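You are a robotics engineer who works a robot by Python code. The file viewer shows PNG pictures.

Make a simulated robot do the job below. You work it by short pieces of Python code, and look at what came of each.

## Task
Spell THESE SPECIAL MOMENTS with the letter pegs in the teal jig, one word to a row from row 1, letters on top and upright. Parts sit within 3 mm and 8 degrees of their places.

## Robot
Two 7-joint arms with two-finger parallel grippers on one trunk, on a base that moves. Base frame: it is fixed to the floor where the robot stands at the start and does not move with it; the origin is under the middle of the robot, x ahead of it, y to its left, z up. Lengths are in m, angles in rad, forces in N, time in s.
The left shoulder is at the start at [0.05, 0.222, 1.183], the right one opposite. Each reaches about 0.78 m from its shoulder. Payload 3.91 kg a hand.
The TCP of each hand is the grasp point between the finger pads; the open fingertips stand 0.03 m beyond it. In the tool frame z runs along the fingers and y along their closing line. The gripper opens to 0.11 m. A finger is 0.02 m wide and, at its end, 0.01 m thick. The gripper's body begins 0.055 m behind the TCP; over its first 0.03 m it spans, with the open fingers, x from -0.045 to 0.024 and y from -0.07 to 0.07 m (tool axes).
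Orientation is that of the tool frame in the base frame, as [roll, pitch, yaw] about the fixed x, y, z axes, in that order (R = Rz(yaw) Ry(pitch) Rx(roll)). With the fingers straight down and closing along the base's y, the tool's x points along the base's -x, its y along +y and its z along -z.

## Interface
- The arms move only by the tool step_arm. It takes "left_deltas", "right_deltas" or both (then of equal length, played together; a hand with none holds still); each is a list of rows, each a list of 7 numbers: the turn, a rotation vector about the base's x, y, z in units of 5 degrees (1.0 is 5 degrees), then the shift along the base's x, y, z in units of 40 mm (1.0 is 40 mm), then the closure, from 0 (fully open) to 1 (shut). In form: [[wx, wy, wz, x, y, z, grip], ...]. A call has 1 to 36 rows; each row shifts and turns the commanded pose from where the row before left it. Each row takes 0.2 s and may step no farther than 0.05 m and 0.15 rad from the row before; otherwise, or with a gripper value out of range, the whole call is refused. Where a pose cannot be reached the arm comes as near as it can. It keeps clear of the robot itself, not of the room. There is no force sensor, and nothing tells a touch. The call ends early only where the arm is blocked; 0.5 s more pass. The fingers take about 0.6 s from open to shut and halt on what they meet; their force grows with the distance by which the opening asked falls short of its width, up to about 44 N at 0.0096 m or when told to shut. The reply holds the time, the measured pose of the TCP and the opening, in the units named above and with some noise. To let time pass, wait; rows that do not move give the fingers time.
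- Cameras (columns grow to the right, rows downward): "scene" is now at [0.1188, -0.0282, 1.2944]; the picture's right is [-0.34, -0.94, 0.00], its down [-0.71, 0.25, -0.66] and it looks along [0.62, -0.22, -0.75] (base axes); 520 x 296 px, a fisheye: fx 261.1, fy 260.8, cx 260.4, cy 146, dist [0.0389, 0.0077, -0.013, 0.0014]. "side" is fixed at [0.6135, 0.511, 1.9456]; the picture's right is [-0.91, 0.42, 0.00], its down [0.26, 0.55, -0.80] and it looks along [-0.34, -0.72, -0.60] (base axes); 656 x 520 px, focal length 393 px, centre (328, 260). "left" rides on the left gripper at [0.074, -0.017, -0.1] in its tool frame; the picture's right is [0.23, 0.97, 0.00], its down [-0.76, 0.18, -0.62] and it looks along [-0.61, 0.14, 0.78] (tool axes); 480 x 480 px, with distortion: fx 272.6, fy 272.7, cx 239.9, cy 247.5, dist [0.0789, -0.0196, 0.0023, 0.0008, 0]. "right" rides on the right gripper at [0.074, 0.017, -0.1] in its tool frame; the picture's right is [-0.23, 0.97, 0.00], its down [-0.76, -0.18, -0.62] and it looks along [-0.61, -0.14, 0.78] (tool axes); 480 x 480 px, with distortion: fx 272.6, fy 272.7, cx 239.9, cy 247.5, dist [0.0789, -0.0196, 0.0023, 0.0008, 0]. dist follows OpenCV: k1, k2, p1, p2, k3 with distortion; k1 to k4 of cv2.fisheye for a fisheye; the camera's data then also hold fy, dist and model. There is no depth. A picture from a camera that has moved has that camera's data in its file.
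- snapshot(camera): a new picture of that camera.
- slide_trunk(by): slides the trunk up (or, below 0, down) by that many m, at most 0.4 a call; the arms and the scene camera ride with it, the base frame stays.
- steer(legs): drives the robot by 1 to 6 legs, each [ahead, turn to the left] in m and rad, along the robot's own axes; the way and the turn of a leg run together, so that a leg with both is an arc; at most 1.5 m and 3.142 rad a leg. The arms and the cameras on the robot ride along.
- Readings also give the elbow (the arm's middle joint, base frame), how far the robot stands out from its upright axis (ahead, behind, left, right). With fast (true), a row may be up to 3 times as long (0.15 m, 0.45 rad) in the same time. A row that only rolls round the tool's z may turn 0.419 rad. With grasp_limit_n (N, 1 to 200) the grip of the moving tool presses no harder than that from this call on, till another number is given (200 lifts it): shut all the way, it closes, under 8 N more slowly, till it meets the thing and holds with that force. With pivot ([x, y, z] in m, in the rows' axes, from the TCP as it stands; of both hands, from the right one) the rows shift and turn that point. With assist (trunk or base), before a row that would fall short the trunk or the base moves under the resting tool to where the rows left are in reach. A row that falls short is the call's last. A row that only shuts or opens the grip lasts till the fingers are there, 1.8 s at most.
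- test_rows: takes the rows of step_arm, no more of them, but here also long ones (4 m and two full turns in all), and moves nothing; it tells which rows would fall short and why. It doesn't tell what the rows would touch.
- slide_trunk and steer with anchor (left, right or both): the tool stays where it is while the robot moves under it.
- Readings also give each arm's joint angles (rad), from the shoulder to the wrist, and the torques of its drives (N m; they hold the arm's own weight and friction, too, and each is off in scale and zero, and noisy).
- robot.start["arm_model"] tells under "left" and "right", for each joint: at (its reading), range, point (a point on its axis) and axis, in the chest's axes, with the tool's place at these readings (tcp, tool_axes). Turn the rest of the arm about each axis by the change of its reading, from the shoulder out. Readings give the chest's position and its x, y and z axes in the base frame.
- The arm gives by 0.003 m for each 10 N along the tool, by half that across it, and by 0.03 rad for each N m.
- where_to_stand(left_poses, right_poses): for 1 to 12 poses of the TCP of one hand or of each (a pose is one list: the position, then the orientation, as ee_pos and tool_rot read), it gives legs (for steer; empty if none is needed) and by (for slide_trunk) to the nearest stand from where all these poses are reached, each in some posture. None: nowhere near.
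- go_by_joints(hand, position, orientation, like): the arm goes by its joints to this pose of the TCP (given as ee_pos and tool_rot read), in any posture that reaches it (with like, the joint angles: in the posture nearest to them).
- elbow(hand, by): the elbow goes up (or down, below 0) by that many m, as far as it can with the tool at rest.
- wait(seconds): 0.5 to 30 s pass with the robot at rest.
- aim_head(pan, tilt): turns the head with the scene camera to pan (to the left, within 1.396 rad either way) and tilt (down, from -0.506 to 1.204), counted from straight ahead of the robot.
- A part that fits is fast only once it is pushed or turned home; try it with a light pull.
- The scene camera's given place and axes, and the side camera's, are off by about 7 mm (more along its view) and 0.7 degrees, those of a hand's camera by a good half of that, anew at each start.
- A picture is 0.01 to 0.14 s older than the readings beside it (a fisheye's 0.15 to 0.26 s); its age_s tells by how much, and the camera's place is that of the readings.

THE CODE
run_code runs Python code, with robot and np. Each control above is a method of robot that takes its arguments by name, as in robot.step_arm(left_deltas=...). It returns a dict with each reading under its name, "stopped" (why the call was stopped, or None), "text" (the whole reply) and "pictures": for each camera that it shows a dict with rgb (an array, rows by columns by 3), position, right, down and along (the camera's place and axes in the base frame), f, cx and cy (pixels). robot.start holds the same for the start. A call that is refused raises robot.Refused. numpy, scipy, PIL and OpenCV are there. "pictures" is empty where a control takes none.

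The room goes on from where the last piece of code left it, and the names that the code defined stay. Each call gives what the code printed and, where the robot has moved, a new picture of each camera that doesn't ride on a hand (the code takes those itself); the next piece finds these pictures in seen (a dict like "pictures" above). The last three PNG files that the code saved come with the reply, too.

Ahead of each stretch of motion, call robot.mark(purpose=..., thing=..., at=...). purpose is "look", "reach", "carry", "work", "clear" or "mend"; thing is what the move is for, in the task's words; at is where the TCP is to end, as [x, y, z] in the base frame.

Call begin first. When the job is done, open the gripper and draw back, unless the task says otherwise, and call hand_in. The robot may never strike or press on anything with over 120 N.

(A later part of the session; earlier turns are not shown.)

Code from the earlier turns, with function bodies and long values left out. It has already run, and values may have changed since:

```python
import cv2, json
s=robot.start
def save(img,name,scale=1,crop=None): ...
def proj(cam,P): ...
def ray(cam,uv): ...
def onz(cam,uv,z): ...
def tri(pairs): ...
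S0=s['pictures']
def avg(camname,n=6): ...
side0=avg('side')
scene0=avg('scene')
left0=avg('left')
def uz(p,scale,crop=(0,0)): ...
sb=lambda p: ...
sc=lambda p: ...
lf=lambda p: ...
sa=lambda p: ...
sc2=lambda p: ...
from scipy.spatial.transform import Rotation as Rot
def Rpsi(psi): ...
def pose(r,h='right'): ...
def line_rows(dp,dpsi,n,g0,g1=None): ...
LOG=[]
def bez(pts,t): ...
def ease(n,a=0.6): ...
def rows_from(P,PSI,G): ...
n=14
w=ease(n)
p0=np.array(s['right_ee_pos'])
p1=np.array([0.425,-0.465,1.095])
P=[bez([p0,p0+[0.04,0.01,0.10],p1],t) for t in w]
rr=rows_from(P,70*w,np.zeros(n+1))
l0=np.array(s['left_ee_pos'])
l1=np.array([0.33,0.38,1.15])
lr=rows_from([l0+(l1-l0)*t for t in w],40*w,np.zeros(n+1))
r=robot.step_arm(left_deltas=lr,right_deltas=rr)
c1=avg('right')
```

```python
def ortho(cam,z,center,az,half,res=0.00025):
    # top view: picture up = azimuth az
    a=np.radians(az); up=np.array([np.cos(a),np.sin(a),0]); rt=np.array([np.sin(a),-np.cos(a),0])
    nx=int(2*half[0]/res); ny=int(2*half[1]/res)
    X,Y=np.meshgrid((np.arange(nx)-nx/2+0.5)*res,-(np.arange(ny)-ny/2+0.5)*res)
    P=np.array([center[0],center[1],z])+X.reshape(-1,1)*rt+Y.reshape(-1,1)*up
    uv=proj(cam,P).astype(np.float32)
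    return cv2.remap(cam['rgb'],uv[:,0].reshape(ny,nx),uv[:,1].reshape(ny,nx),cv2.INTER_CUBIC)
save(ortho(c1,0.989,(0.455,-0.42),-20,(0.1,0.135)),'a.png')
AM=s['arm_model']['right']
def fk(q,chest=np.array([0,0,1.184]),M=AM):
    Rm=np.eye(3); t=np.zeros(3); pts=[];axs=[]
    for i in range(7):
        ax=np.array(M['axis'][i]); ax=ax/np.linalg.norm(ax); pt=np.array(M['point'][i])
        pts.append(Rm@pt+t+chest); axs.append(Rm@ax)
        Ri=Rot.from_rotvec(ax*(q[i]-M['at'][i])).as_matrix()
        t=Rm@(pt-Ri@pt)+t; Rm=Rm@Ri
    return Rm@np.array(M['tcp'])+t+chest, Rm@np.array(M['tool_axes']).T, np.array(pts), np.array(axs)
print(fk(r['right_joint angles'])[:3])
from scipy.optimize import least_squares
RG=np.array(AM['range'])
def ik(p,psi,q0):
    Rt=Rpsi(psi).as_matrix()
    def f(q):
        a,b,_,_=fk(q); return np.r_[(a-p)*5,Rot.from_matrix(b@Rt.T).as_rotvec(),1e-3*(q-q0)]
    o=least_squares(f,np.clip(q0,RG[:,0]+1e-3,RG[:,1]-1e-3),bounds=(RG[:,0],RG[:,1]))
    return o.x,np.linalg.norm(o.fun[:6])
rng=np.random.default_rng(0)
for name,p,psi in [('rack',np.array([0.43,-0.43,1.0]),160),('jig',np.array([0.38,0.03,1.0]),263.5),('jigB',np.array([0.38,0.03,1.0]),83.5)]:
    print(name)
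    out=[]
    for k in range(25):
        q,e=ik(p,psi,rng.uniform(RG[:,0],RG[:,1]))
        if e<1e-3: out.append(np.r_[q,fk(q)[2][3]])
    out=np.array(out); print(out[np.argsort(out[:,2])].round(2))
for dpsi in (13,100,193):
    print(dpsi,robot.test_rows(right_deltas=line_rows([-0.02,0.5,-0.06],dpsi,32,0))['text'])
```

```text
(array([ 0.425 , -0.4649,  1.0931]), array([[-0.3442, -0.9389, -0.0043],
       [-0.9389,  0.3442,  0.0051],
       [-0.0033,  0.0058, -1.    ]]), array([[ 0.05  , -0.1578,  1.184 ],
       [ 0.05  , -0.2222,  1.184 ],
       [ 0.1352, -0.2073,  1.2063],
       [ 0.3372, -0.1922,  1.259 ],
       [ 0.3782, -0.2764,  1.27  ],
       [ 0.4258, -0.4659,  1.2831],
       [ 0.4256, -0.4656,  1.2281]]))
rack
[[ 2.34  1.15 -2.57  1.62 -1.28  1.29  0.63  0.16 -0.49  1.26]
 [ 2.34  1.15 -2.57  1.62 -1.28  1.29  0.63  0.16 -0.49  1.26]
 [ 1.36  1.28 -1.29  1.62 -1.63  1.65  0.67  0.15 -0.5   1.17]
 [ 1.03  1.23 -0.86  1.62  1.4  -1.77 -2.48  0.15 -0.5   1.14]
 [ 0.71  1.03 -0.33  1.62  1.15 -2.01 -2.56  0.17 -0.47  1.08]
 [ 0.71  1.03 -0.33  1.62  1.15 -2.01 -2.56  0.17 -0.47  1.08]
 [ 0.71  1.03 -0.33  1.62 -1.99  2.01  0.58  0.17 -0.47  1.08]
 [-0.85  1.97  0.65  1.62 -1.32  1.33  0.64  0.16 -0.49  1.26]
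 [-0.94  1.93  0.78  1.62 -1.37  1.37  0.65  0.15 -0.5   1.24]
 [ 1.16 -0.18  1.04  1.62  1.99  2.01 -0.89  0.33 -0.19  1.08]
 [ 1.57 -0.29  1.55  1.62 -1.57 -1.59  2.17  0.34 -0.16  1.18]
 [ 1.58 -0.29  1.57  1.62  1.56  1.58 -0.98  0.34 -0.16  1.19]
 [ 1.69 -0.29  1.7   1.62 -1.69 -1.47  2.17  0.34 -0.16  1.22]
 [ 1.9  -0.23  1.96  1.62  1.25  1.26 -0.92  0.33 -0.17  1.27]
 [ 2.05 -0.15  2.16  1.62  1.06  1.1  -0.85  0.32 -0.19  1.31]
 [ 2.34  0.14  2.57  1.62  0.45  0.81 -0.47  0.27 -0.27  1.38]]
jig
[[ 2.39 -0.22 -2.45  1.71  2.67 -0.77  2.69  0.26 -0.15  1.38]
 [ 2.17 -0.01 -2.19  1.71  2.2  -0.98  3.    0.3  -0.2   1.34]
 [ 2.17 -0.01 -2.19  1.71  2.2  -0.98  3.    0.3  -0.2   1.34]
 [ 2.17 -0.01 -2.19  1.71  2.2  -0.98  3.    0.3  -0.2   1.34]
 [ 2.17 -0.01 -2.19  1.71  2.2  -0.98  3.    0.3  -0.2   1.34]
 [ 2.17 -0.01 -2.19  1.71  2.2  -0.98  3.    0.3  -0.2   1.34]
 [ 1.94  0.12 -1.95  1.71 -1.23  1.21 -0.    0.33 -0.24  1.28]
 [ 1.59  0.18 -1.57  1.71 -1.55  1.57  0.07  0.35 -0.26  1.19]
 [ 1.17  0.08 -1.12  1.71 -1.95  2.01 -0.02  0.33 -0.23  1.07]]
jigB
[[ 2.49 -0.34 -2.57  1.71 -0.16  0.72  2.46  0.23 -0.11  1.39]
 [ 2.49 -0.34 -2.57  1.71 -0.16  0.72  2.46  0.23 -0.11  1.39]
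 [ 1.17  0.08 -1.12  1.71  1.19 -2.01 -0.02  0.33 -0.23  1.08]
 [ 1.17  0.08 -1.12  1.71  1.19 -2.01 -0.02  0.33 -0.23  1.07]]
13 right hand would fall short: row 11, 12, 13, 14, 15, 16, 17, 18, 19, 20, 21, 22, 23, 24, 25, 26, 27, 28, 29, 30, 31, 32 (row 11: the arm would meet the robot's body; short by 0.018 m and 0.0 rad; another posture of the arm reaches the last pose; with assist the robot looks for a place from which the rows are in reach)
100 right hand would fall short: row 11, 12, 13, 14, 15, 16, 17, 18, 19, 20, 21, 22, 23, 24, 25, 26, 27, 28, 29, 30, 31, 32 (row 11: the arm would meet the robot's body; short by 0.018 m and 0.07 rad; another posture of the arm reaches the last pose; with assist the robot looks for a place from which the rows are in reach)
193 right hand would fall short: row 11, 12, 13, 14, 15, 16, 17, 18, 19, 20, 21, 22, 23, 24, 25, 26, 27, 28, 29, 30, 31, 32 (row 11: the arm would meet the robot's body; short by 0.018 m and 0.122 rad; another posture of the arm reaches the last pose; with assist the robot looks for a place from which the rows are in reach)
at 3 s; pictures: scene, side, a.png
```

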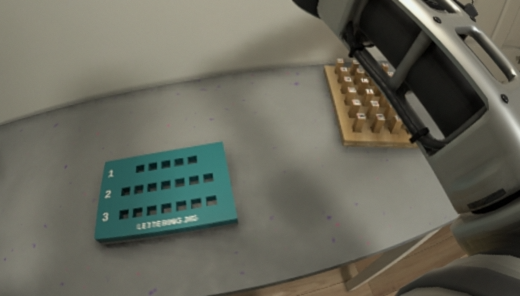

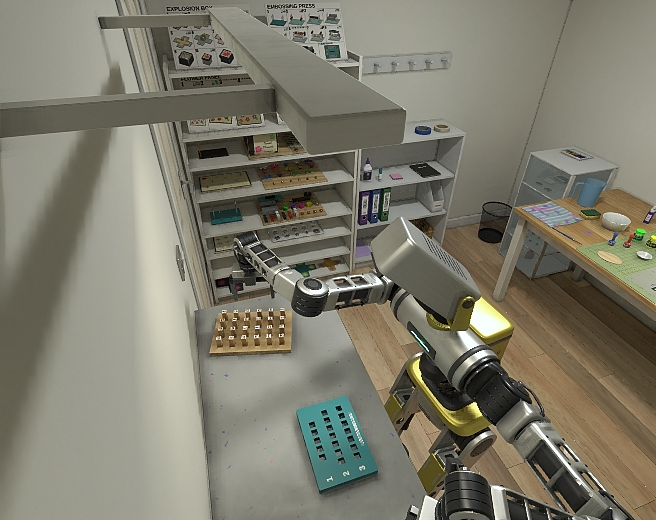

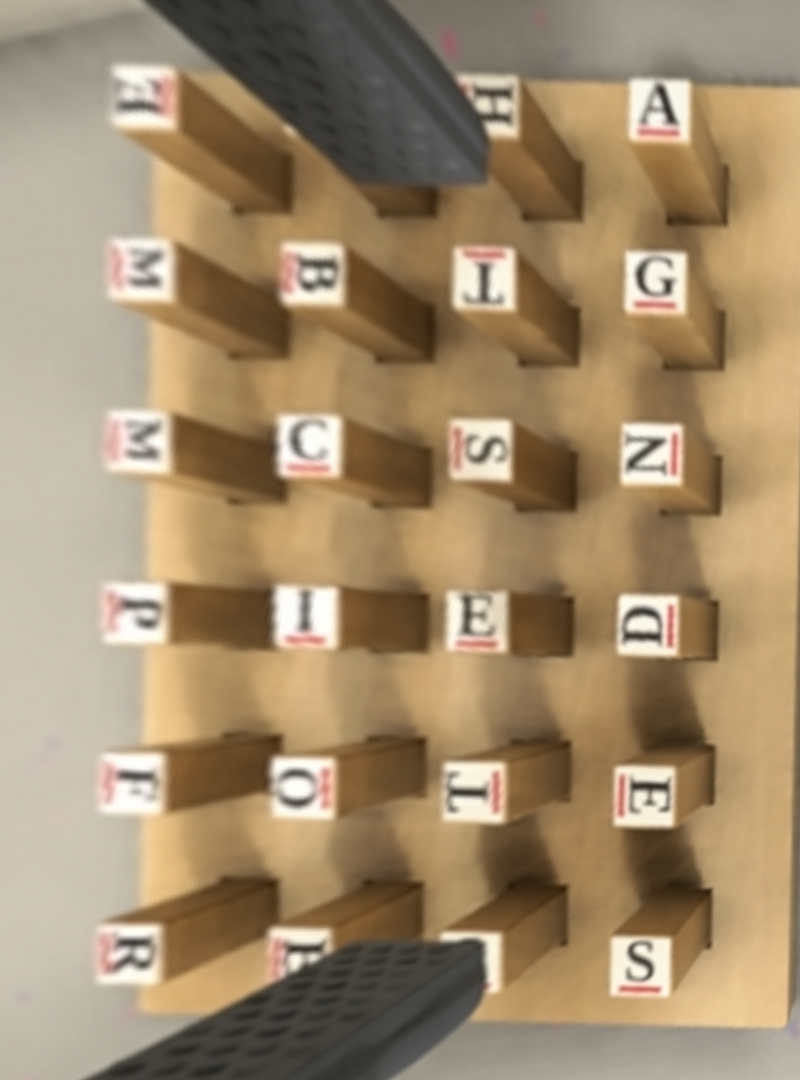

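```python
from scipy.optimize import minimize
q0=np.array(r['right_joint angles'])
WN=np.array([np.cos(np.radians(-8)),np.sin(np.radians(-8)),0]); WD=WN@np.array([0.643,-0.40,0])
AX=np.array(AM['axis']); AX/=np.linalg.norm(AX,axis=1,keepdims=True); PT=np.array(AM['point']); AT=np.array(AM['at'])
KX=[np.array([[0,-a[2],a[1]],[a[2],0,-a[0]],[-a[1],a[0],0]]) for a in AX]
def fkb(Q):
    Q=np.atleast_2d(Q); n=len(Q); Rm=np.tile(np.eye(3),(n,1,1)); t=np.zeros((n,3)); pts=[]
    for i in range(7):
        pts.append(Rm@PT[i]+t)
        d=(Q[:,i]-AT[i])[:,None,None]; Ri=np.eye(3)+np.sin(d)*KX[i]+(1-np.cos(d))*(KX[i]@KX[i])
        t=np.einsum('nij,nj->ni',Rm,PT[i]-Ri@PT[i])+t; Rm=Rm@Ri
    ch=np.array([0,0,1.184])
    return Rm@np.array(AM['tcp'])+t+ch, Rm@np.array(AM['tool_axes']).T, np.stack(pts,1)+ch
HP=np.array([[0,.065,.03],[0,-.065,.03],[0.024,.075,-.06],[0.024,-.075,-.06],[-.05,.075,-.06],[-.05,-.075,-.06],[.1,.017,-.1],[-.07,0,-.11]])
def seg_eval(qa,qb,n=16):
    Q=qa+(qb-qa)*np.linspace(0,1,n)[:,None]; p,Rm,pts=fkb(Q)
    d=p[-1]-p[0]; tt=np.clip((p-p[0])@d/(d@d+1e-9),0,1); dev=np.linalg.norm(p-p[0]-tt[:,None]*d,axis=1)
    sink=min(p[0,2],p[-1,2])-p[:,2]
    hp=p[:,None]+np.einsum('nij,kj->nki',Rm,HP)
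    el=pts[:,3]; wr=pts[:,5]
    allp=np.concatenate([hp,el[:,None],wr[:,None]],1); rad=np.r_[np.full(len(HP),0.01),0.06,0.055]
    wall=(WD-allp@WN-rad).min(1); low=(allp[...,2]-rad-0.99).min(1)
    body=(np.hypot(allp[...,0]-0.02,allp[...,1])-rad-0.16).min(1)
    top=1.6-(allp[...,2]+rad).max(1)
    L=np.linalg.norm(np.diff(p,axis=0),axis=1).sum()
    return dict(dev=dev,sink=sink,wall=wall,low=low,body=body,top=top,L=L,p=p,el=el)
def plan(pg,psi,seed):
    Rt=Rpsi(psi).as_matrix()
    qg,_=ik(pg,psi,np.array([1.8,1.15,-1.7,1.7,1.5,-1.5,-np.radians(psi-15)]))
    def cost(v):
        c=0
        for a,b in ((q0,v),(v,qg)):
            e=seg_eval(a,b)
            c+=e['L']+0.03*np.linalg.norm(b-a)+300*(np.maximum(e['dev']-0.16,0)**2).sum()+300*(np.maximum(e['sink']-0.02,0)**2).sum()
            c+=300*((np.maximum(0.06-e['wall'],0)**2).sum()+(np.maximum(0.04-e['low'],0)**2).sum()+(np.maximum(0.01-e['body'],0)**2).sum()+(np.maximum(-e['top'],0)**2).sum())
        return c
    rng=np.random.default_rng(seed); res=[]
    for k in range(10):
        v0=np.clip((q0+qg)/2+rng.normal(0,0.8,7),RG[:,0]+.15,RG[:,1]-.15)
        o=minimize(cost,v0,method='L-BFGS-B',bounds=list(zip(RG[:,0]+.1,RG[:,1]-.1)),options=dict(maxiter=80)); res.append((o.fun,o.x))
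    res.sort(key=lambda x:x[0]); return qg,res
import time; t0=time.time()
for pg,psi in [(np.array([0.39,-0.42,1.10]),160),(np.array([0.50,-0.46,1.10]),-110)]:
    qg,res=plan(pg,psi,0); print('goal',qg)
    for f,v in res[:3]:
        print(round(f,2),v.round(2),fkb(v)[0],fkb(v)[1][0][:,2])
        for a,b in ((q0,v),(v,qg)):
            e=seg_eval(a,b); print('   ',{k:round(float(e[k].max() if k in('dev','sink') else e[k].min()),3) for k in('dev','sink','wall','low','body','top')},round(e['L'],2))
print(time.time()-t0)
```

```text
goal [ 1.9253  1.3604 -1.6318  1.7437  1.6955 -1.839  -2.3946]
1.24 [ 0.54  1.32  0.31  0.36  2.56 -1.55 -1.21] [[ 0.3605 -0.7225  1.1991]] [0.8911 0.3364 0.3047]
    {'dev': 0.152, 'sink': 0.002, 'wall': 0.06, 'low': 0.038, 'body': 0.151, 'top': 0.243} 0.62
    {'dev': 0.089, 'sink': 0.0, 'wall': 0.095, 'low': 0.07, 'body': 0.299, 'top': 0.234} 0.39
1.24 [ 0.54  1.32  0.31  0.36  2.56 -1.55 -1.21] [[ 0.3605 -0.7225  1.199 ]] [0.8911 0.3365 0.3047]
    {'dev': 0.152, 'sink': 0.002, 'wall': 0.06, 'low': 0.038, 'body': 0.151, 'top': 0.243} 0.62
    {'dev': 0.089, 'sink': 0.0, 'wall': 0.095, 'low': 0.07, 'body': 0.299, 'top': 0.234} 0.39
1.24 [ 0.54  1.32  0.31  0.36  2.56 -1.55 -1.21] [[ 0.3605 -0.7225  1.199 ]] [0.8911 0.3364 0.3047]
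    {'dev': 0.152, 'sink': 0.002, 'wall': 0.06, 'low': 0.038, 'body': 0.151, 'top': 0.243} 0.62
    {'dev': 0.089, 'sink': 0.0, 'wall': 0.095, 'low': 0.07, 'body': 0.299, 'top': 0.234} 0.39
goal [ 1.8601  1.0147 -1.6714  1.1017  1.6412 -1.7694  2.0062]
1.41 [ 0.42  1.47  0.21  0.39  2.76 -1.67  0.21] [[ 0.326  -0.7067  1.2397]] [0.8591 0.4565 0.2314]
    {'dev': 0.161, 'sink': 0.003, 'wall': 0.071, 'low': 0.038, 'body': 0.151, 'top': 0.241} 0.66
    {'dev': 0.039, 'sink': 0.02, 'wall': 0.045, 'low': 0.047, 'body': 0.285, 'top': 0.255} 0.37
1.41 [ 0.42  1.47  0.21  0.39  2.76 -1.67  0.21] [[ 0.326  -0.7066  1.2397]] [0.859  0.4569 0.231 ]
    {'dev': 0.161, 'sink': 0.003, 'wall': 0.071, 'low': 0.038, 'body': 0.151, 'top': 0.241} 0.66
    {'dev': 0.039, 'sink': 0.02, 'wall': 0.045, 'low': 0.047, 'body': 0.285, 'top': 0.255} 0.37
1.41 [ 0.42  1.47  0.21  0.39  2.76 -1.67  0.21] [[ 0.3257 -0.707   1.2397]] [0.8593 0.4559 0.2319]
    {'dev': 0.161, 'sink': 0.003, 'wall': 0.071, 'low': 0.038, 'body': 0.151, 'top': 0.242} 0.66
    {'dev': 0.039, 'sink': 0.02, 'wall': 0.045, 'low': 0.047, 'body': 0.285, 'top': 0.255} 0.37
42.673771142959595
at 3 s; pictures: none, as the robot has not moved
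```

```python
def zu(p,center,az,half,res=0.00025):
    a=np.radians(az); up=np.array([np.cos(a),np.sin(a)]); rt=np.array([np.sin(a),-np.cos(a)])
    nx=int(2*half[0]/res); ny=int(2*half[1]/res)
    return np.array(center)+rt*(p[0]-nx/2+0.5)*res-up*(p[1]-ny/2+0.5)*res
T5=zu((475,791),(0.455,-0.42),-20,(0.1,0.135)); print(T5)
pg=np.array([T5[0],T5[1],1.095]); psi=160
qg,_=ik(pg,psi,np.array([1.7,1.3,-1.45,1.7,1.6,-1.75,-2.4])); print(qg)
def cost(v):
    c=0
    for a,b in ((q0,v),(v,qg)):
        e=seg_eval(a,b,24)
        c+=e['L']+0.03*np.linalg.norm(b-a)+300*(np.maximum(e['dev']-0.16,0)**2).sum()+300*(np.maximum(e['sink']-0.02,0)**2).sum()
        c+=300*((np.maximum(0.10-e['wall'],0)**2).sum()+(np.maximum(0.03-e['low'],0)**2).sum()+(np.maximum(0.01-e['body'],0)**2).sum())
    return c
o=minimize(cost,np.array([0.54,1.32,0.31,0.36,2.56,-1.55,-1.21]),method='L-BFGS-B',bounds=list(zip(RG[:,0]+.15,RG[:,1]-.15)))
via=o.x; print(o.fun,via)
for a,b in ((q0,via),(via,qg)):
    e=seg_eval(a,b,11); print(np.c_[e['p'],e['el'],e['dev'],e['wall'],e['low']].round(3))
print(np.c_[onz(side0,[[180,262],[181,245],[184,282]],1.3)])
for uv in [(180,262),(190,200),(205,290),(160,130)]:
    d=ray(side0,uv)[0]; t=(WD+0.005-side0['position']@WN)/(d@WN); print(uv,side0['position']+t*d)
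```

```text
[ 0.3895 -0.4162]
[ 1.7367  1.3612 -1.4287  1.7605  1.6653 -1.8627 -2.3769]
1.2266163139392239 [ 0.4072  1.3776  0.3447  0.3966  2.5835 -1.4743 -1.7606]
[[ 0.425 -0.465  1.093  0.337 -0.192  1.259  0.     0.113  0.063]
 [ 0.428 -0.585  1.088  0.346 -0.238  1.22   0.057  0.106  0.054]
 [ 0.419 -0.691  1.111  0.342 -0.283  1.181  0.081  0.103  0.089]
 [ 0.41  -0.77   1.154  0.326 -0.327  1.144  0.08   0.103  0.094]
 [ 0.41  -0.816  1.202  0.301 -0.368  1.113  0.096  0.106  0.063]
 [ 0.42  -0.833  1.24   0.267 -0.405  1.091  0.122  0.104  0.041]
 [ 0.433 -0.827  1.258  0.228 -0.438  1.08   0.132  0.1    0.03 ]
 [ 0.439 -0.808  1.254  0.187 -0.466  1.08   0.123  0.101  0.03 ]
 [ 0.43  -0.784  1.235  0.148 -0.488  1.092  0.095  0.113  0.042]
 [ 0.401 -0.761  1.214  0.114 -0.505  1.114  0.053  0.139  0.064]
 [ 0.354 -0.738  1.201  0.087 -0.516  1.145  0.     0.18   0.081]]
[[ 0.354 -0.738  1.201  0.087 -0.516  1.145  0.     0.18   0.081]
 [ 0.389 -0.689  1.202  0.095 -0.515  1.148  0.034  0.145  0.097]
 [ 0.415 -0.64   1.198  0.102 -0.514  1.151  0.058  0.121  0.101]
 [ 0.432 -0.593  1.189  0.108 -0.513  1.155  0.071  0.109  0.105]
 [ 0.441 -0.55   1.177  0.114 -0.513  1.16   0.076  0.106  0.11 ]
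 [ 0.443 -0.512  1.163  0.119 -0.512  1.166  0.074  0.113  0.103]
 [ 0.439 -0.481  1.148  0.123 -0.511  1.172  0.065  0.127  0.088]
 [ 0.431 -0.456  1.133  0.127 -0.51   1.179  0.052  0.137  0.076]
 [ 0.419 -0.437  1.118  0.129 -0.51   1.186  0.036  0.136  0.068]
 [ 0.405 -0.425  1.106  0.13  -0.51   1.193  0.018  0.138  0.065]
 [ 0.389 -0.416  1.095  0.13  -0.509  1.2    0.     0.145  0.065]]
[[ 0.6169 -0.4247  1.3   ]
 [ 0.6021 -0.5065  1.3   ]
 [ 0.6205 -0.334   1.3   ]]
(180, 262) [ 0.6177 -0.6163  1.1678]
(190, 200) [ 0.4814 -1.586   0.8891]
(205, 290) [ 0.5385 -1.1795  0.5667]
(160, 130) [ 0.562  -1.0122  1.4695]
at 3 s; pictures: none, as the robot has not moved
```

```python
pv,Rv,_=fkb(via); pv=pv[0]; ev=Rot.from_matrix(Rv[0]).as_euler('xyz')
robot.mark(purpose='reach',thing='letter peg T (elbow out, so the arm also reaches the jig)',at=pg.tolist())
try:
    r=robot.go_by_joints(hand='right',position=pv.tolist(),orientation=ev.tolist(),like=via.tolist())
    print(r['text'])
except robot.Refused as e: print('refused',e)
```

```text
refused it found no way there; nothing moved
at 3 s; pictures: scene, side
```

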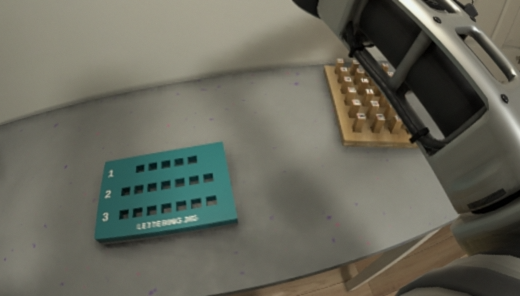

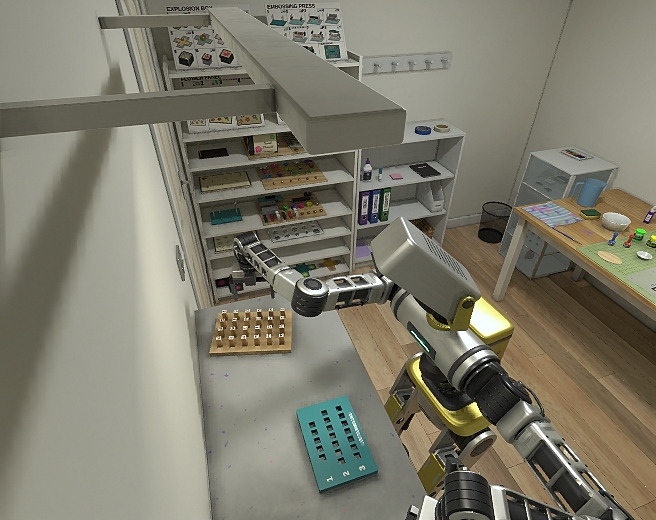

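```python
def sync(e):
    p=e['p']; return np.linalg.norm(p-(p[0]+(p[-1]-p[0])*np.linspace(0,1,len(p))[:,None]),axis=1)
def cost(v,dmax=0.15):
    c=0
    for a,b in ((q0,v),(v,qg)):
        e=seg_eval(a,b,20)
        c+=e['L']+0.03*np.linalg.norm(b-a)+300*(np.maximum(sync(e)-dmax,0)**2).sum()+300*(np.maximum(e['sink']-0.02,0)**2).sum()
        c+=300*((np.maximum(0.10-e['wall'],0)**2).sum()+(np.maximum(0.03-e['low'],0)**2).sum()+(np.maximum(0.01-e['body'],0)**2).sum())
    return c
rng=np.random.default_rng(1); res=[]
for k in range(12):
    v0=via if k==0 else np.clip((q0+qg)/2+rng.normal(0,0.8,7),RG[:,0]+.25,RG[:,1]-.25)
    o=minimize(cost,v0,method='L-BFGS-B',bounds=list(zip(RG[:,0]+.2,RG[:,1]-.2)),options=dict(maxiter=80)); res.append((o.fun,o.x))
res.sort(key=lambda x:x[0])
for f,v in res: print(round(f,2),v.round(2),fkb(v)[0])
via2=res[0][1]
for a,b in ((q0,via2),(via2,qg)):
    e=seg_eval(a,b,11); print(np.c_[e['p'],e['el'],sync(e),e['wall'],e['low']].round(3))
print(robot.where_to_stand(right_poses=[[*pv,*ev]])['text'])
```

```text
1.94 [ 0.1   1.66  0.16  0.26  1.51 -0.44 -2.8 ] [[ 0.1759 -0.9729  1.1989]]
1.94 [ 0.1   1.66  0.16  0.26  1.51 -0.44 -2.8 ] [[ 0.1759 -0.9729  1.1989]]
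1.94 [ 0.1   1.66  0.16  0.26  1.51 -0.44 -2.8 ] [[ 0.1759 -0.9729  1.1989]]
1.94 [ 0.1   1.66  0.16  0.26  1.51 -0.44 -2.8 ] [[ 0.1759 -0.9729  1.1989]]
1.94 [ 0.1   1.66  0.16  0.26  1.51 -0.44 -2.8 ] [[ 0.1759 -0.9729  1.1989]]
1.94 [ 0.1   1.66  0.16  0.26  1.51 -0.44 -2.8 ] [[ 0.1759 -0.9729  1.1989]]
1.94 [ 0.1   1.66  0.16  0.26  1.51 -0.44 -2.8 ] [[ 0.1759 -0.9729  1.1989]]
1.94 [ 0.1   1.66  0.16  0.26  1.51 -0.44 -2.8 ] [[ 0.1759 -0.9729  1.1989]]
1.94 [ 0.1   1.66  0.16  0.26  1.51 -0.44 -2.8 ] [[ 0.1759 -0.9729  1.1989]]
1.95 [ 0.12  1.64  0.12  0.27  1.77 -0.43  2.5 ] [[ 0.1992 -0.9667  1.1916]]
7.71 [ 2.23  0.51  0.37  0.4   1.31 -0.39 -2.09] [[ 0.4531 -0.5792  1.7221]]
7.71 [ 2.23  0.51  0.37  0.4   1.31 -0.39 -2.09] [[ 0.4531 -0.5792  1.722 ]]
[[ 0.425 -0.465  1.093  0.337 -0.192  1.259  0.     0.113  0.063]
 [ 0.395 -0.582  1.078  0.346 -0.246  1.211  0.071  0.13   0.044]
 [ 0.353 -0.685  1.089  0.337 -0.299  1.164  0.123  0.15   0.039]
 [ 0.318 -0.768  1.122  0.313 -0.349  1.122  0.155  0.163  0.056]
 [ 0.3   -0.829  1.163  0.275 -0.395  1.091  0.165  0.15   0.041]
 [ 0.301 -0.87   1.195  0.229 -0.435  1.075  0.159  0.169  0.025]
 [ 0.31  -0.9    1.206  0.18  -0.468  1.076  0.143  0.182  0.026]
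 [ 0.311 -0.924  1.196  0.135 -0.494  1.094  0.123  0.18   0.044]
 [ 0.289 -0.946  1.178  0.098 -0.511  1.125  0.098  0.229  0.075]
 [ 0.241 -0.964  1.173  0.075 -0.519  1.167  0.06   0.269  0.09 ]
 [ 0.176 -0.973  1.199  0.067 -0.518  1.214  0.     0.305  0.139]]
[[ 0.176 -0.973  1.199  0.067 -0.518  1.214  0.     0.305  0.139]
 [ 0.237 -0.944  1.168  0.065 -0.519  1.205  0.052  0.248  0.117]
 [ 0.297 -0.9    1.139  0.066 -0.52   1.197  0.096  0.194  0.09 ]
 [ 0.352 -0.845  1.116  0.07  -0.52   1.189  0.129  0.148  0.064]
 [ 0.398 -0.779  1.099  0.076 -0.519  1.183  0.151  0.115  0.045]
 [ 0.431 -0.707  1.088  0.084 -0.519  1.178  0.16   0.096  0.034]
 [ 0.449 -0.633  1.083  0.093 -0.517  1.177  0.155  0.094  0.03 ]
 [ 0.453 -0.563  1.082  0.103 -0.516  1.178  0.136  0.109  0.032]
 [ 0.442 -0.502  1.085  0.113 -0.514  1.183  0.104  0.122  0.038]
 [ 0.42  -0.452  1.089  0.122 -0.512  1.19   0.058  0.128  0.05 ]
 [ 0.389 -0.416  1.095  0.13  -0.509  1.2    0.     0.145  0.065]]
legs: [[0.0, -1.571], [0.15, 0.0], [0.0, 1.571]]
by: 0.0
at 3 s; pictures: scene, side
```

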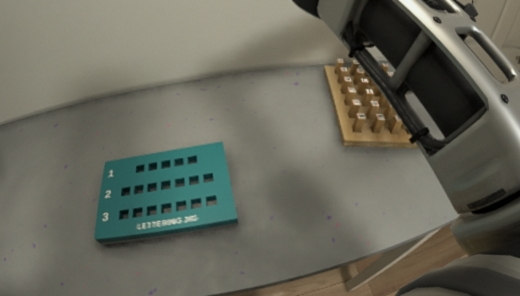

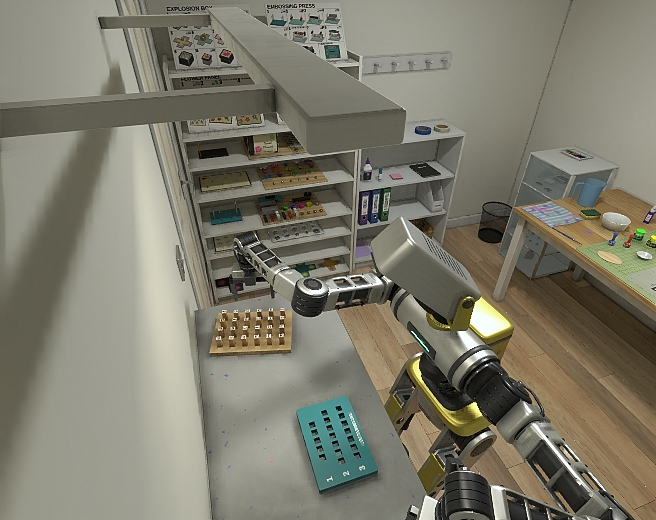

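```python
def cost(v,dmax=0.17,use_sync=False):
    c=0
    for a,b in ((q0,v),(v,qg)):
        e=seg_eval(a,b,20)
        c+=e['L']+0.03*np.linalg.norm(b-a)+300*(np.maximum((sync(e) if use_sync else e['dev'])-dmax,0)**2).sum()+300*(np.maximum(e['sink']-0.02,0)**2).sum()
        c+=300*((np.maximum(0.08-e['wall'],0)**2).sum()+(np.maximum(0.02-e['low'],0)**2).sum()+(np.maximum(0.01-e['body'],0)**2).sum())
    return c
cands=[]
for q4min in (0.6,0.9):
  for us in (False,True):
    lo=RG[:,0]+.2; hi=RG[:,1]-.2; lo[3]=q4min; res=[]
    for k in range(4):
        v0=np.clip([via,via2,(q0+qg)/2,(via+via2)/2][k],lo,hi)
        o=minimize(cost,v0,args=(0.17,us),method='L-BFGS-B',bounds=list(zip(lo,hi)),options=dict(maxiter=80)); res.append((o.fun,o.x))
    res.sort(key=lambda x:x[0]); f,v=res[0]; cands.append(v)
    p_,R_,_=fkb(v); print(q4min,us,round(f,2),v.round(2),p_, robot.where_to_stand(right_poses=[[*p_[0],*Rot.from_matrix(R_[0]).as_euler('xyz')]])['text'].replace('\n',' '))
    for a,b in ((q0,v),(v,qg)):
        e=seg_eval(a,b); print('   ',{k:round(float(e[k].max() if k in('dev','sink') else e[k].min()),3) for k in('dev','sink','wall','low','body','top')},round(e['L'],2),sync(e).max().round(3))
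```

```text
0.6 False 1.23 [ 0.36  1.32  0.3   0.6   2.66 -1.52 -1.45] [[ 0.3896 -0.6687  1.1981]] legs: [[0.0, -1.571], [0.15, 0.0], [0.0, 1.571]] by: 0.0
    {'dev': 0.167, 'sink': 0.007, 'wall': 0.08, 'low': 0.018, 'body': 0.151, 'top': 0.228} 0.67 0.28
    {'dev': 0.066, 'sink': 0.0, 'wall': 0.102, 'low': 0.062, 'body': 0.297, 'top': 0.254} 0.32 0.094
0.6 True 1.73 [ 0.24  1.78 -0.33  0.6   2.66 -0.02 -2.8 ] [[ 0.291  -0.9271  1.299 ]] legs: [[0.0, -1.571], [0.15, 0.0], [0.0, 1.571]] by: 0.0
    {'dev': 0.065, 'sink': 0.002, 'wall': 0.113, 'low': 0.046, 'body': 0.151, 'top': 0.219} 0.61 0.183
    {'dev': 0.14, 'sink': 0.018, 'wall': 0.071, 'low': 0.017, 'body': 0.296, 'top': 0.219} 0.67 0.177
0.9 False 1.32 [ 0.75  0.95  0.96  0.9   1.61 -1.68 -1.12] [[ 0.4044 -0.6481  1.2153]] legs: [[0.0, -1.571], [0.075, 0.0], [0.0, 1.571]] by: 0.0
    {'dev': 0.171, 'sink': 0.011, 'wall': 0.112, 'low': 0.019, 'body': 0.151, 'top': 0.225} 0.67 0.271
    {'dev': 0.149, 'sink': 0.0, 'wall': 0.094, 'low': 0.024, 'body': 0.276, 'top': 0.159} 0.42 0.15
0.9 True 1.99 [ 0.33  1.33  0.71  0.9  -0.62 -0.94 -2.8 ] [[ 0.1488 -0.917   1.2853]] legs: [[0.0, -1.571], [0.075, 0.0], [0.0, 1.571]] by: 0.0
    {'dev': 0.1, 'sink': 0.015, 'wall': 0.113, 'low': 0.015, 'body': 0.151, 'top': 0.22} 0.76 0.185
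    {'dev': 0.178, 'sink': 0.0, 'wall': 0.076, 'low': 0.065, 'body': 0.298, 'top': 0.2} 0.72 0.179
at 3 s; pictures: scene, side
```

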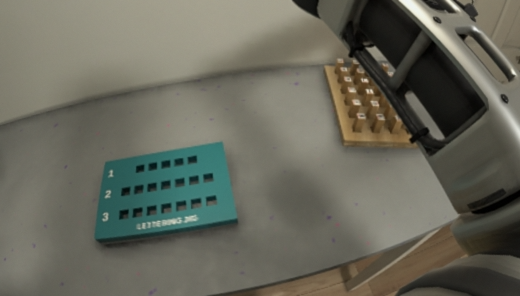

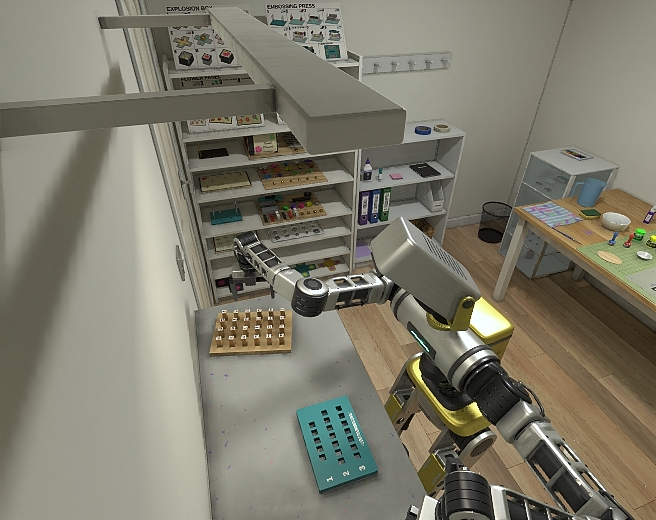

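```python
robot.mark(purpose='reach',thing='letter peg T (elbow out, so the arm also reaches the jig)',at=pg.tolist())
for v in (cands[2],cands[1]):
    p_,R_,_=fkb(v)
    try:
        r=robot.go_by_joints(hand='right',position=p_[0].tolist(),orientation=Rot.from_matrix(R_[0]).as_euler('xyz').tolist(),like=v.tolist())
        print(v); print(r['text']); break
    except robot.Refused as e: print('refused',e)
```

```text
refused it found no way there; nothing moved
[ 0.2411  1.7757 -0.3262  0.6     2.6623 -0.0228 -2.802 ]
t: 7.6
left_ee_pos: [0.3293, 0.3805, 1.1504]
left_tool_rot: [3.141, -0.001, -2.441]
left_width: 0.11
left_joint angles: [2.337, 1.415, -1.852, 1.97, -1.265, 1.962, -1.841]
left_joint torques: [5.53, -6.6, 5.65, -0.55, -0.09, -0.08, 0.01]
left_elbow: [0.1003, 0.5146, 1.2231]
right_ee_pos: [0.2908, -0.9276, 1.2999]
right_tool_rot: [-1.461, -0.316, -2.601]
right_width: 0.1101
right_joint angles: [0.248, 1.763, -0.288, 0.593, 2.339, -0.037, -2.52]
right_joint torques: [2.88, 12.79, 3.3, -1.31, -0.23, 1.03, -0.13]
right_elbow: [0.0562, -0.5182, 1.2346]
trunk travel left (down, up): [-0.425, 0.057]
robot x, y, heading: [0.0022, -0.0009, 0.004]
stands out: [0.384, 0.293, 0.576, 0.973]
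chest position: [-0.0004, -0.0002, 1.1845]
chest axes: [[1.0, 0.0, 0.0], [0.0, 1.0, 0.0], [0.0, 0.0, 1.0]]
head pan, tilt: [-0.344, 0.848]
at 8 s; pictures: scene, side
```

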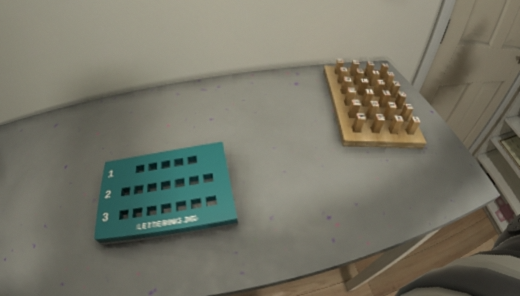

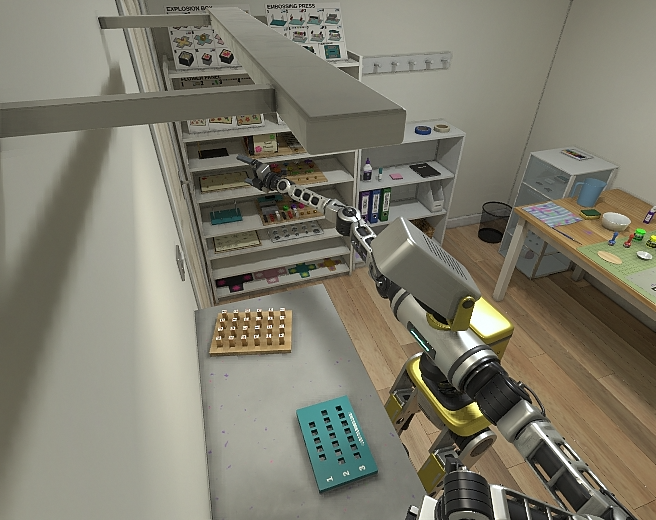

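```python
qv=np.array(r['right_joint angles'])
e=seg_eval(qv,qg,11); print(np.c_[e['p'],e['el'],sync(e),e['wall'],e['low'],e['sink']].round(3))
if e['wall'].min()>0.05 and e['low'].min()>0.012:
    try:
        r=robot.go_by_joints(hand='right',position=pg.tolist(),orientation=Rpsi(160).as_euler('xyz').tolist(),like=qg.tolist())
        print(r['text'])
        c2=avg('right'); LOG.append(('look2',r,c2)); print({a:b for a,b in c2.items() if a!='rgb'})
        save(c2['rgb'],'a.png',2)
    except robot.Refused as e: print('refused',e)
```

```text
[[ 0.291 -0.927  1.3    0.056 -0.515  1.239  0.     0.235  0.189 -0.205]
 [ 0.345 -0.891  1.244  0.053 -0.518  1.226  0.058  0.177  0.161 -0.149]
 [ 0.393 -0.839  1.193  0.053 -0.519  1.213  0.106  0.128  0.124 -0.098]
 [ 0.433 -0.773  1.152  0.056 -0.52   1.202  0.142  0.091  0.083 -0.057]
 [ 0.46  -0.701  1.12   0.063 -0.52   1.192  0.164  0.071  0.05  -0.025]
 [ 0.473 -0.628  1.097  0.072 -0.52   1.185  0.172  0.069  0.029 -0.002]
 [ 0.473 -0.561  1.083  0.083 -0.519  1.181  0.166  0.083  0.019  0.012]
 [ 0.461 -0.504  1.077  0.095 -0.517  1.181  0.145  0.111  0.017  0.018]
 [ 0.441 -0.46   1.077  0.107 -0.515  1.184  0.109  0.126  0.024  0.018]
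 [ 0.416 -0.432  1.082  0.119 -0.512  1.19   0.061  0.131  0.04   0.013]
 [ 0.389 -0.416  1.095  0.13  -0.509  1.2    0.     0.145  0.065  0.   ]]
t: 10.9
left_ee_pos: [0.3293, 0.3804, 1.1503]
left_tool_rot: [3.141, -0.001, -2.441]
left_width: 0.11
left_joint angles: [2.37, 1.417, -1.895, 1.976, -1.265, 1.951, -1.843]
left_joint torques: [5.62, -6.71, 5.31, -0.66, -0.08, -0.01, -0.02]
left_elbow: [0.1007, 0.5126, 1.2261]
right_ee_pos: [0.3882, -0.4164, 1.0944]
right_tool_rot: [-3.139, -0.002, -0.351]
right_width: 0.1101
right_joint angles: [1.62, 1.363, -1.299, 1.766, 1.646, -1.878, -2.372]
right_joint torques: [6.89, 0.6, 5.42, -0.91, -0.1, 0.17, -0.05]
right_elbow: [0.1288, -0.5083, 1.1954]
trunk travel left (down, up): [-0.426, 0.057]
robot x, y, heading: [0.0022, -0.0009, 0.004]
stands out: [0.478, 0.293, 0.576, 0.569]
chest position: [0.0001, 0.0006, 1.1866]
chest axes: [[1.0, 0.0, 0.0], [0.0, 1.0, 0.0], [0.0, 0.0, 1.0]]
head pan, tilt: [-0.344, 0.848]
{'position': array([ 0.4526, -0.4583,  1.1955]), 'right': array([-0.5485, -0.8361, -0.0049]), 'down': array([-0.6568,  0.4271,  0.6215]), 'along': array([-0.5176,  0.3441, -0.7834]), 'f': 272.6, 'cx': 239.9, 'cy': 247.5, 'fy': 272.7, 'dist': array([ 0.0789, -0.0196,  0.0023,  0.0008,  0.    ]), 'model': 'radial', 'age_s': 0.017}
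at 11 s; pictures: scene, side, a.png
```

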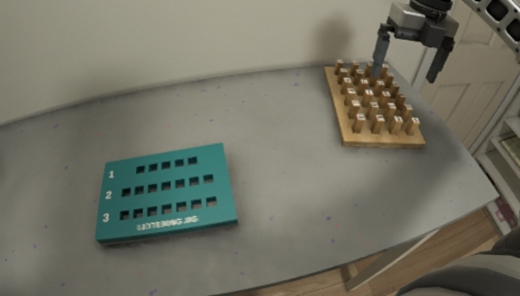

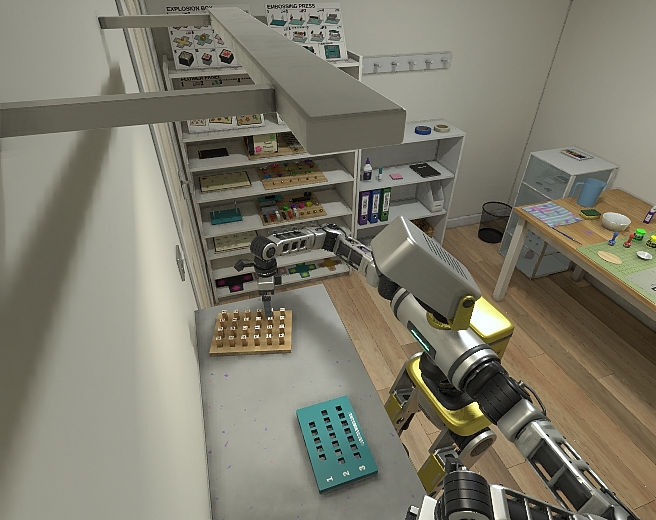

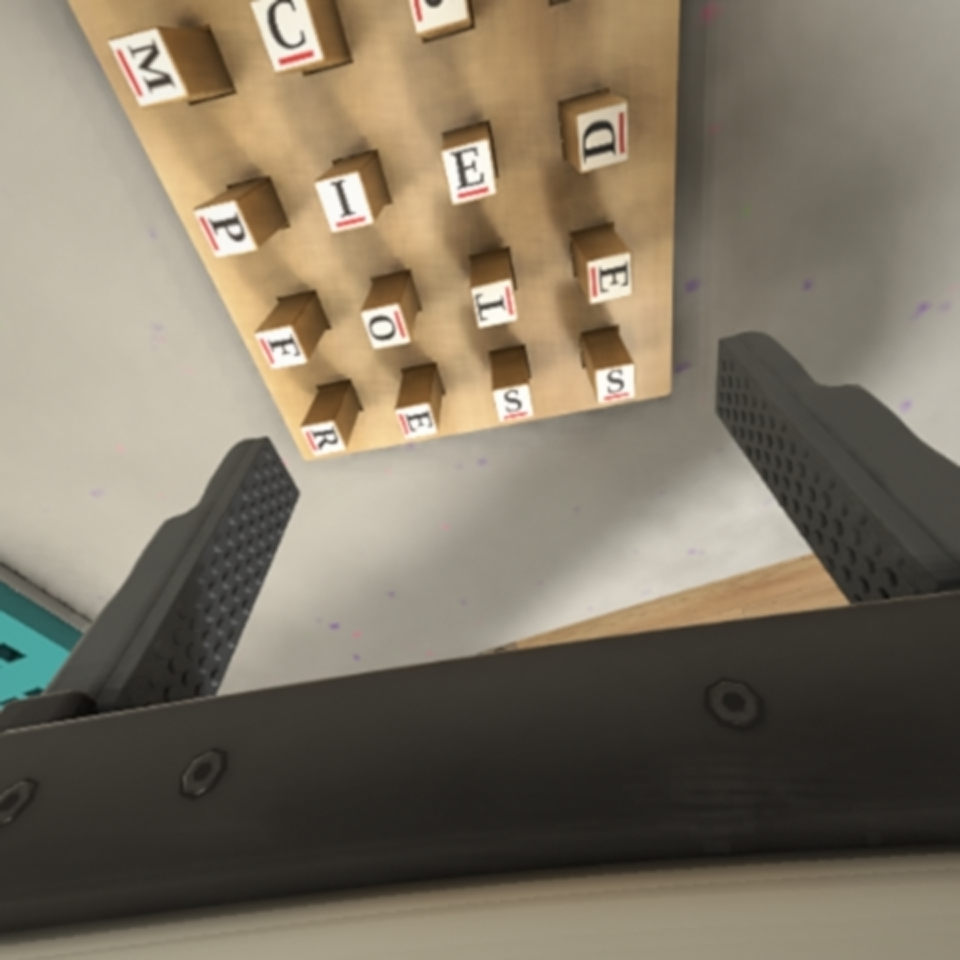

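```python
for i in range(3):
    x=robot.snapshot(camera='right'); c=x['pictures']['right']; print(x['text'][:200], c['position'].tolist(), c['along'].tolist())
print(robot.test_rows(right_deltas=[[0,0,0,0,0,0,0]]))
def camR(c):
    M=np.array([c['right'],c['down'],c['along']]).T
    U,_,Vt=np.linalg.svd(M); return U@Vt
for nm,rr_,c in [('start',s,S0['right'])]+LOG:
    p,Rt=pose(rr_); print(nm,Rt.inv().apply(c['position']-p), (Rt.as_matrix().T@camR(c)).T.ravel())
p,Rt=pose(s,'left'); c=S0['left']; print(Rt.inv().apply(c['position']-p), (Rt.as_matrix().T@camR(c)).T.ravel())
save(ortho(c2,0.989,(0.42,-0.41),-20,(0.1,0.1)),'a.png')
save(c2['rgb'],'b.png',8,(90,200,170,280))
save(c2['rgb'],'c.png',8,(340,150,420,230))
```

```text
taken [0.4526, -0.4583, 1.1955] [-0.5176, 0.3441, -0.7834]
taken [0.4526, -0.4583, 1.1955] [-0.5176, 0.3441, -0.7834]
taken [0.4526, -0.4583, 1.1955] [-0.5176, 0.3441, -0.7834]
{'stopped': None, 'text': 'every row is in reach', 'every row is in reach': '', 'pictures': {}}
start [ 0.0728  0.017  -0.1009] [-0.2286  0.9735 -0.0014 -0.7618 -0.1798 -0.6224 -0.6061 -0.1412  0.7827]
look1 [ 0.0734  0.018  -0.1   ] [-0.2259  0.9742  0.0002 -0.7613 -0.1764 -0.624  -0.6078 -0.1411  0.7815]
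look2 [ 0.0751  0.0169 -0.101 ] [-0.2275  0.9738  0.0019 -0.7623 -0.1769 -0.6226 -0.6059 -0.1431  0.7826]
[ 0.0738 -0.0169 -0.1008] [ 0.2268  0.974   0.0009 -0.7606  0.1777 -0.6244 -0.6083  0.1409  0.7811]
at 11 s; pictures: scene, side, a.png, b.png, c.png
```

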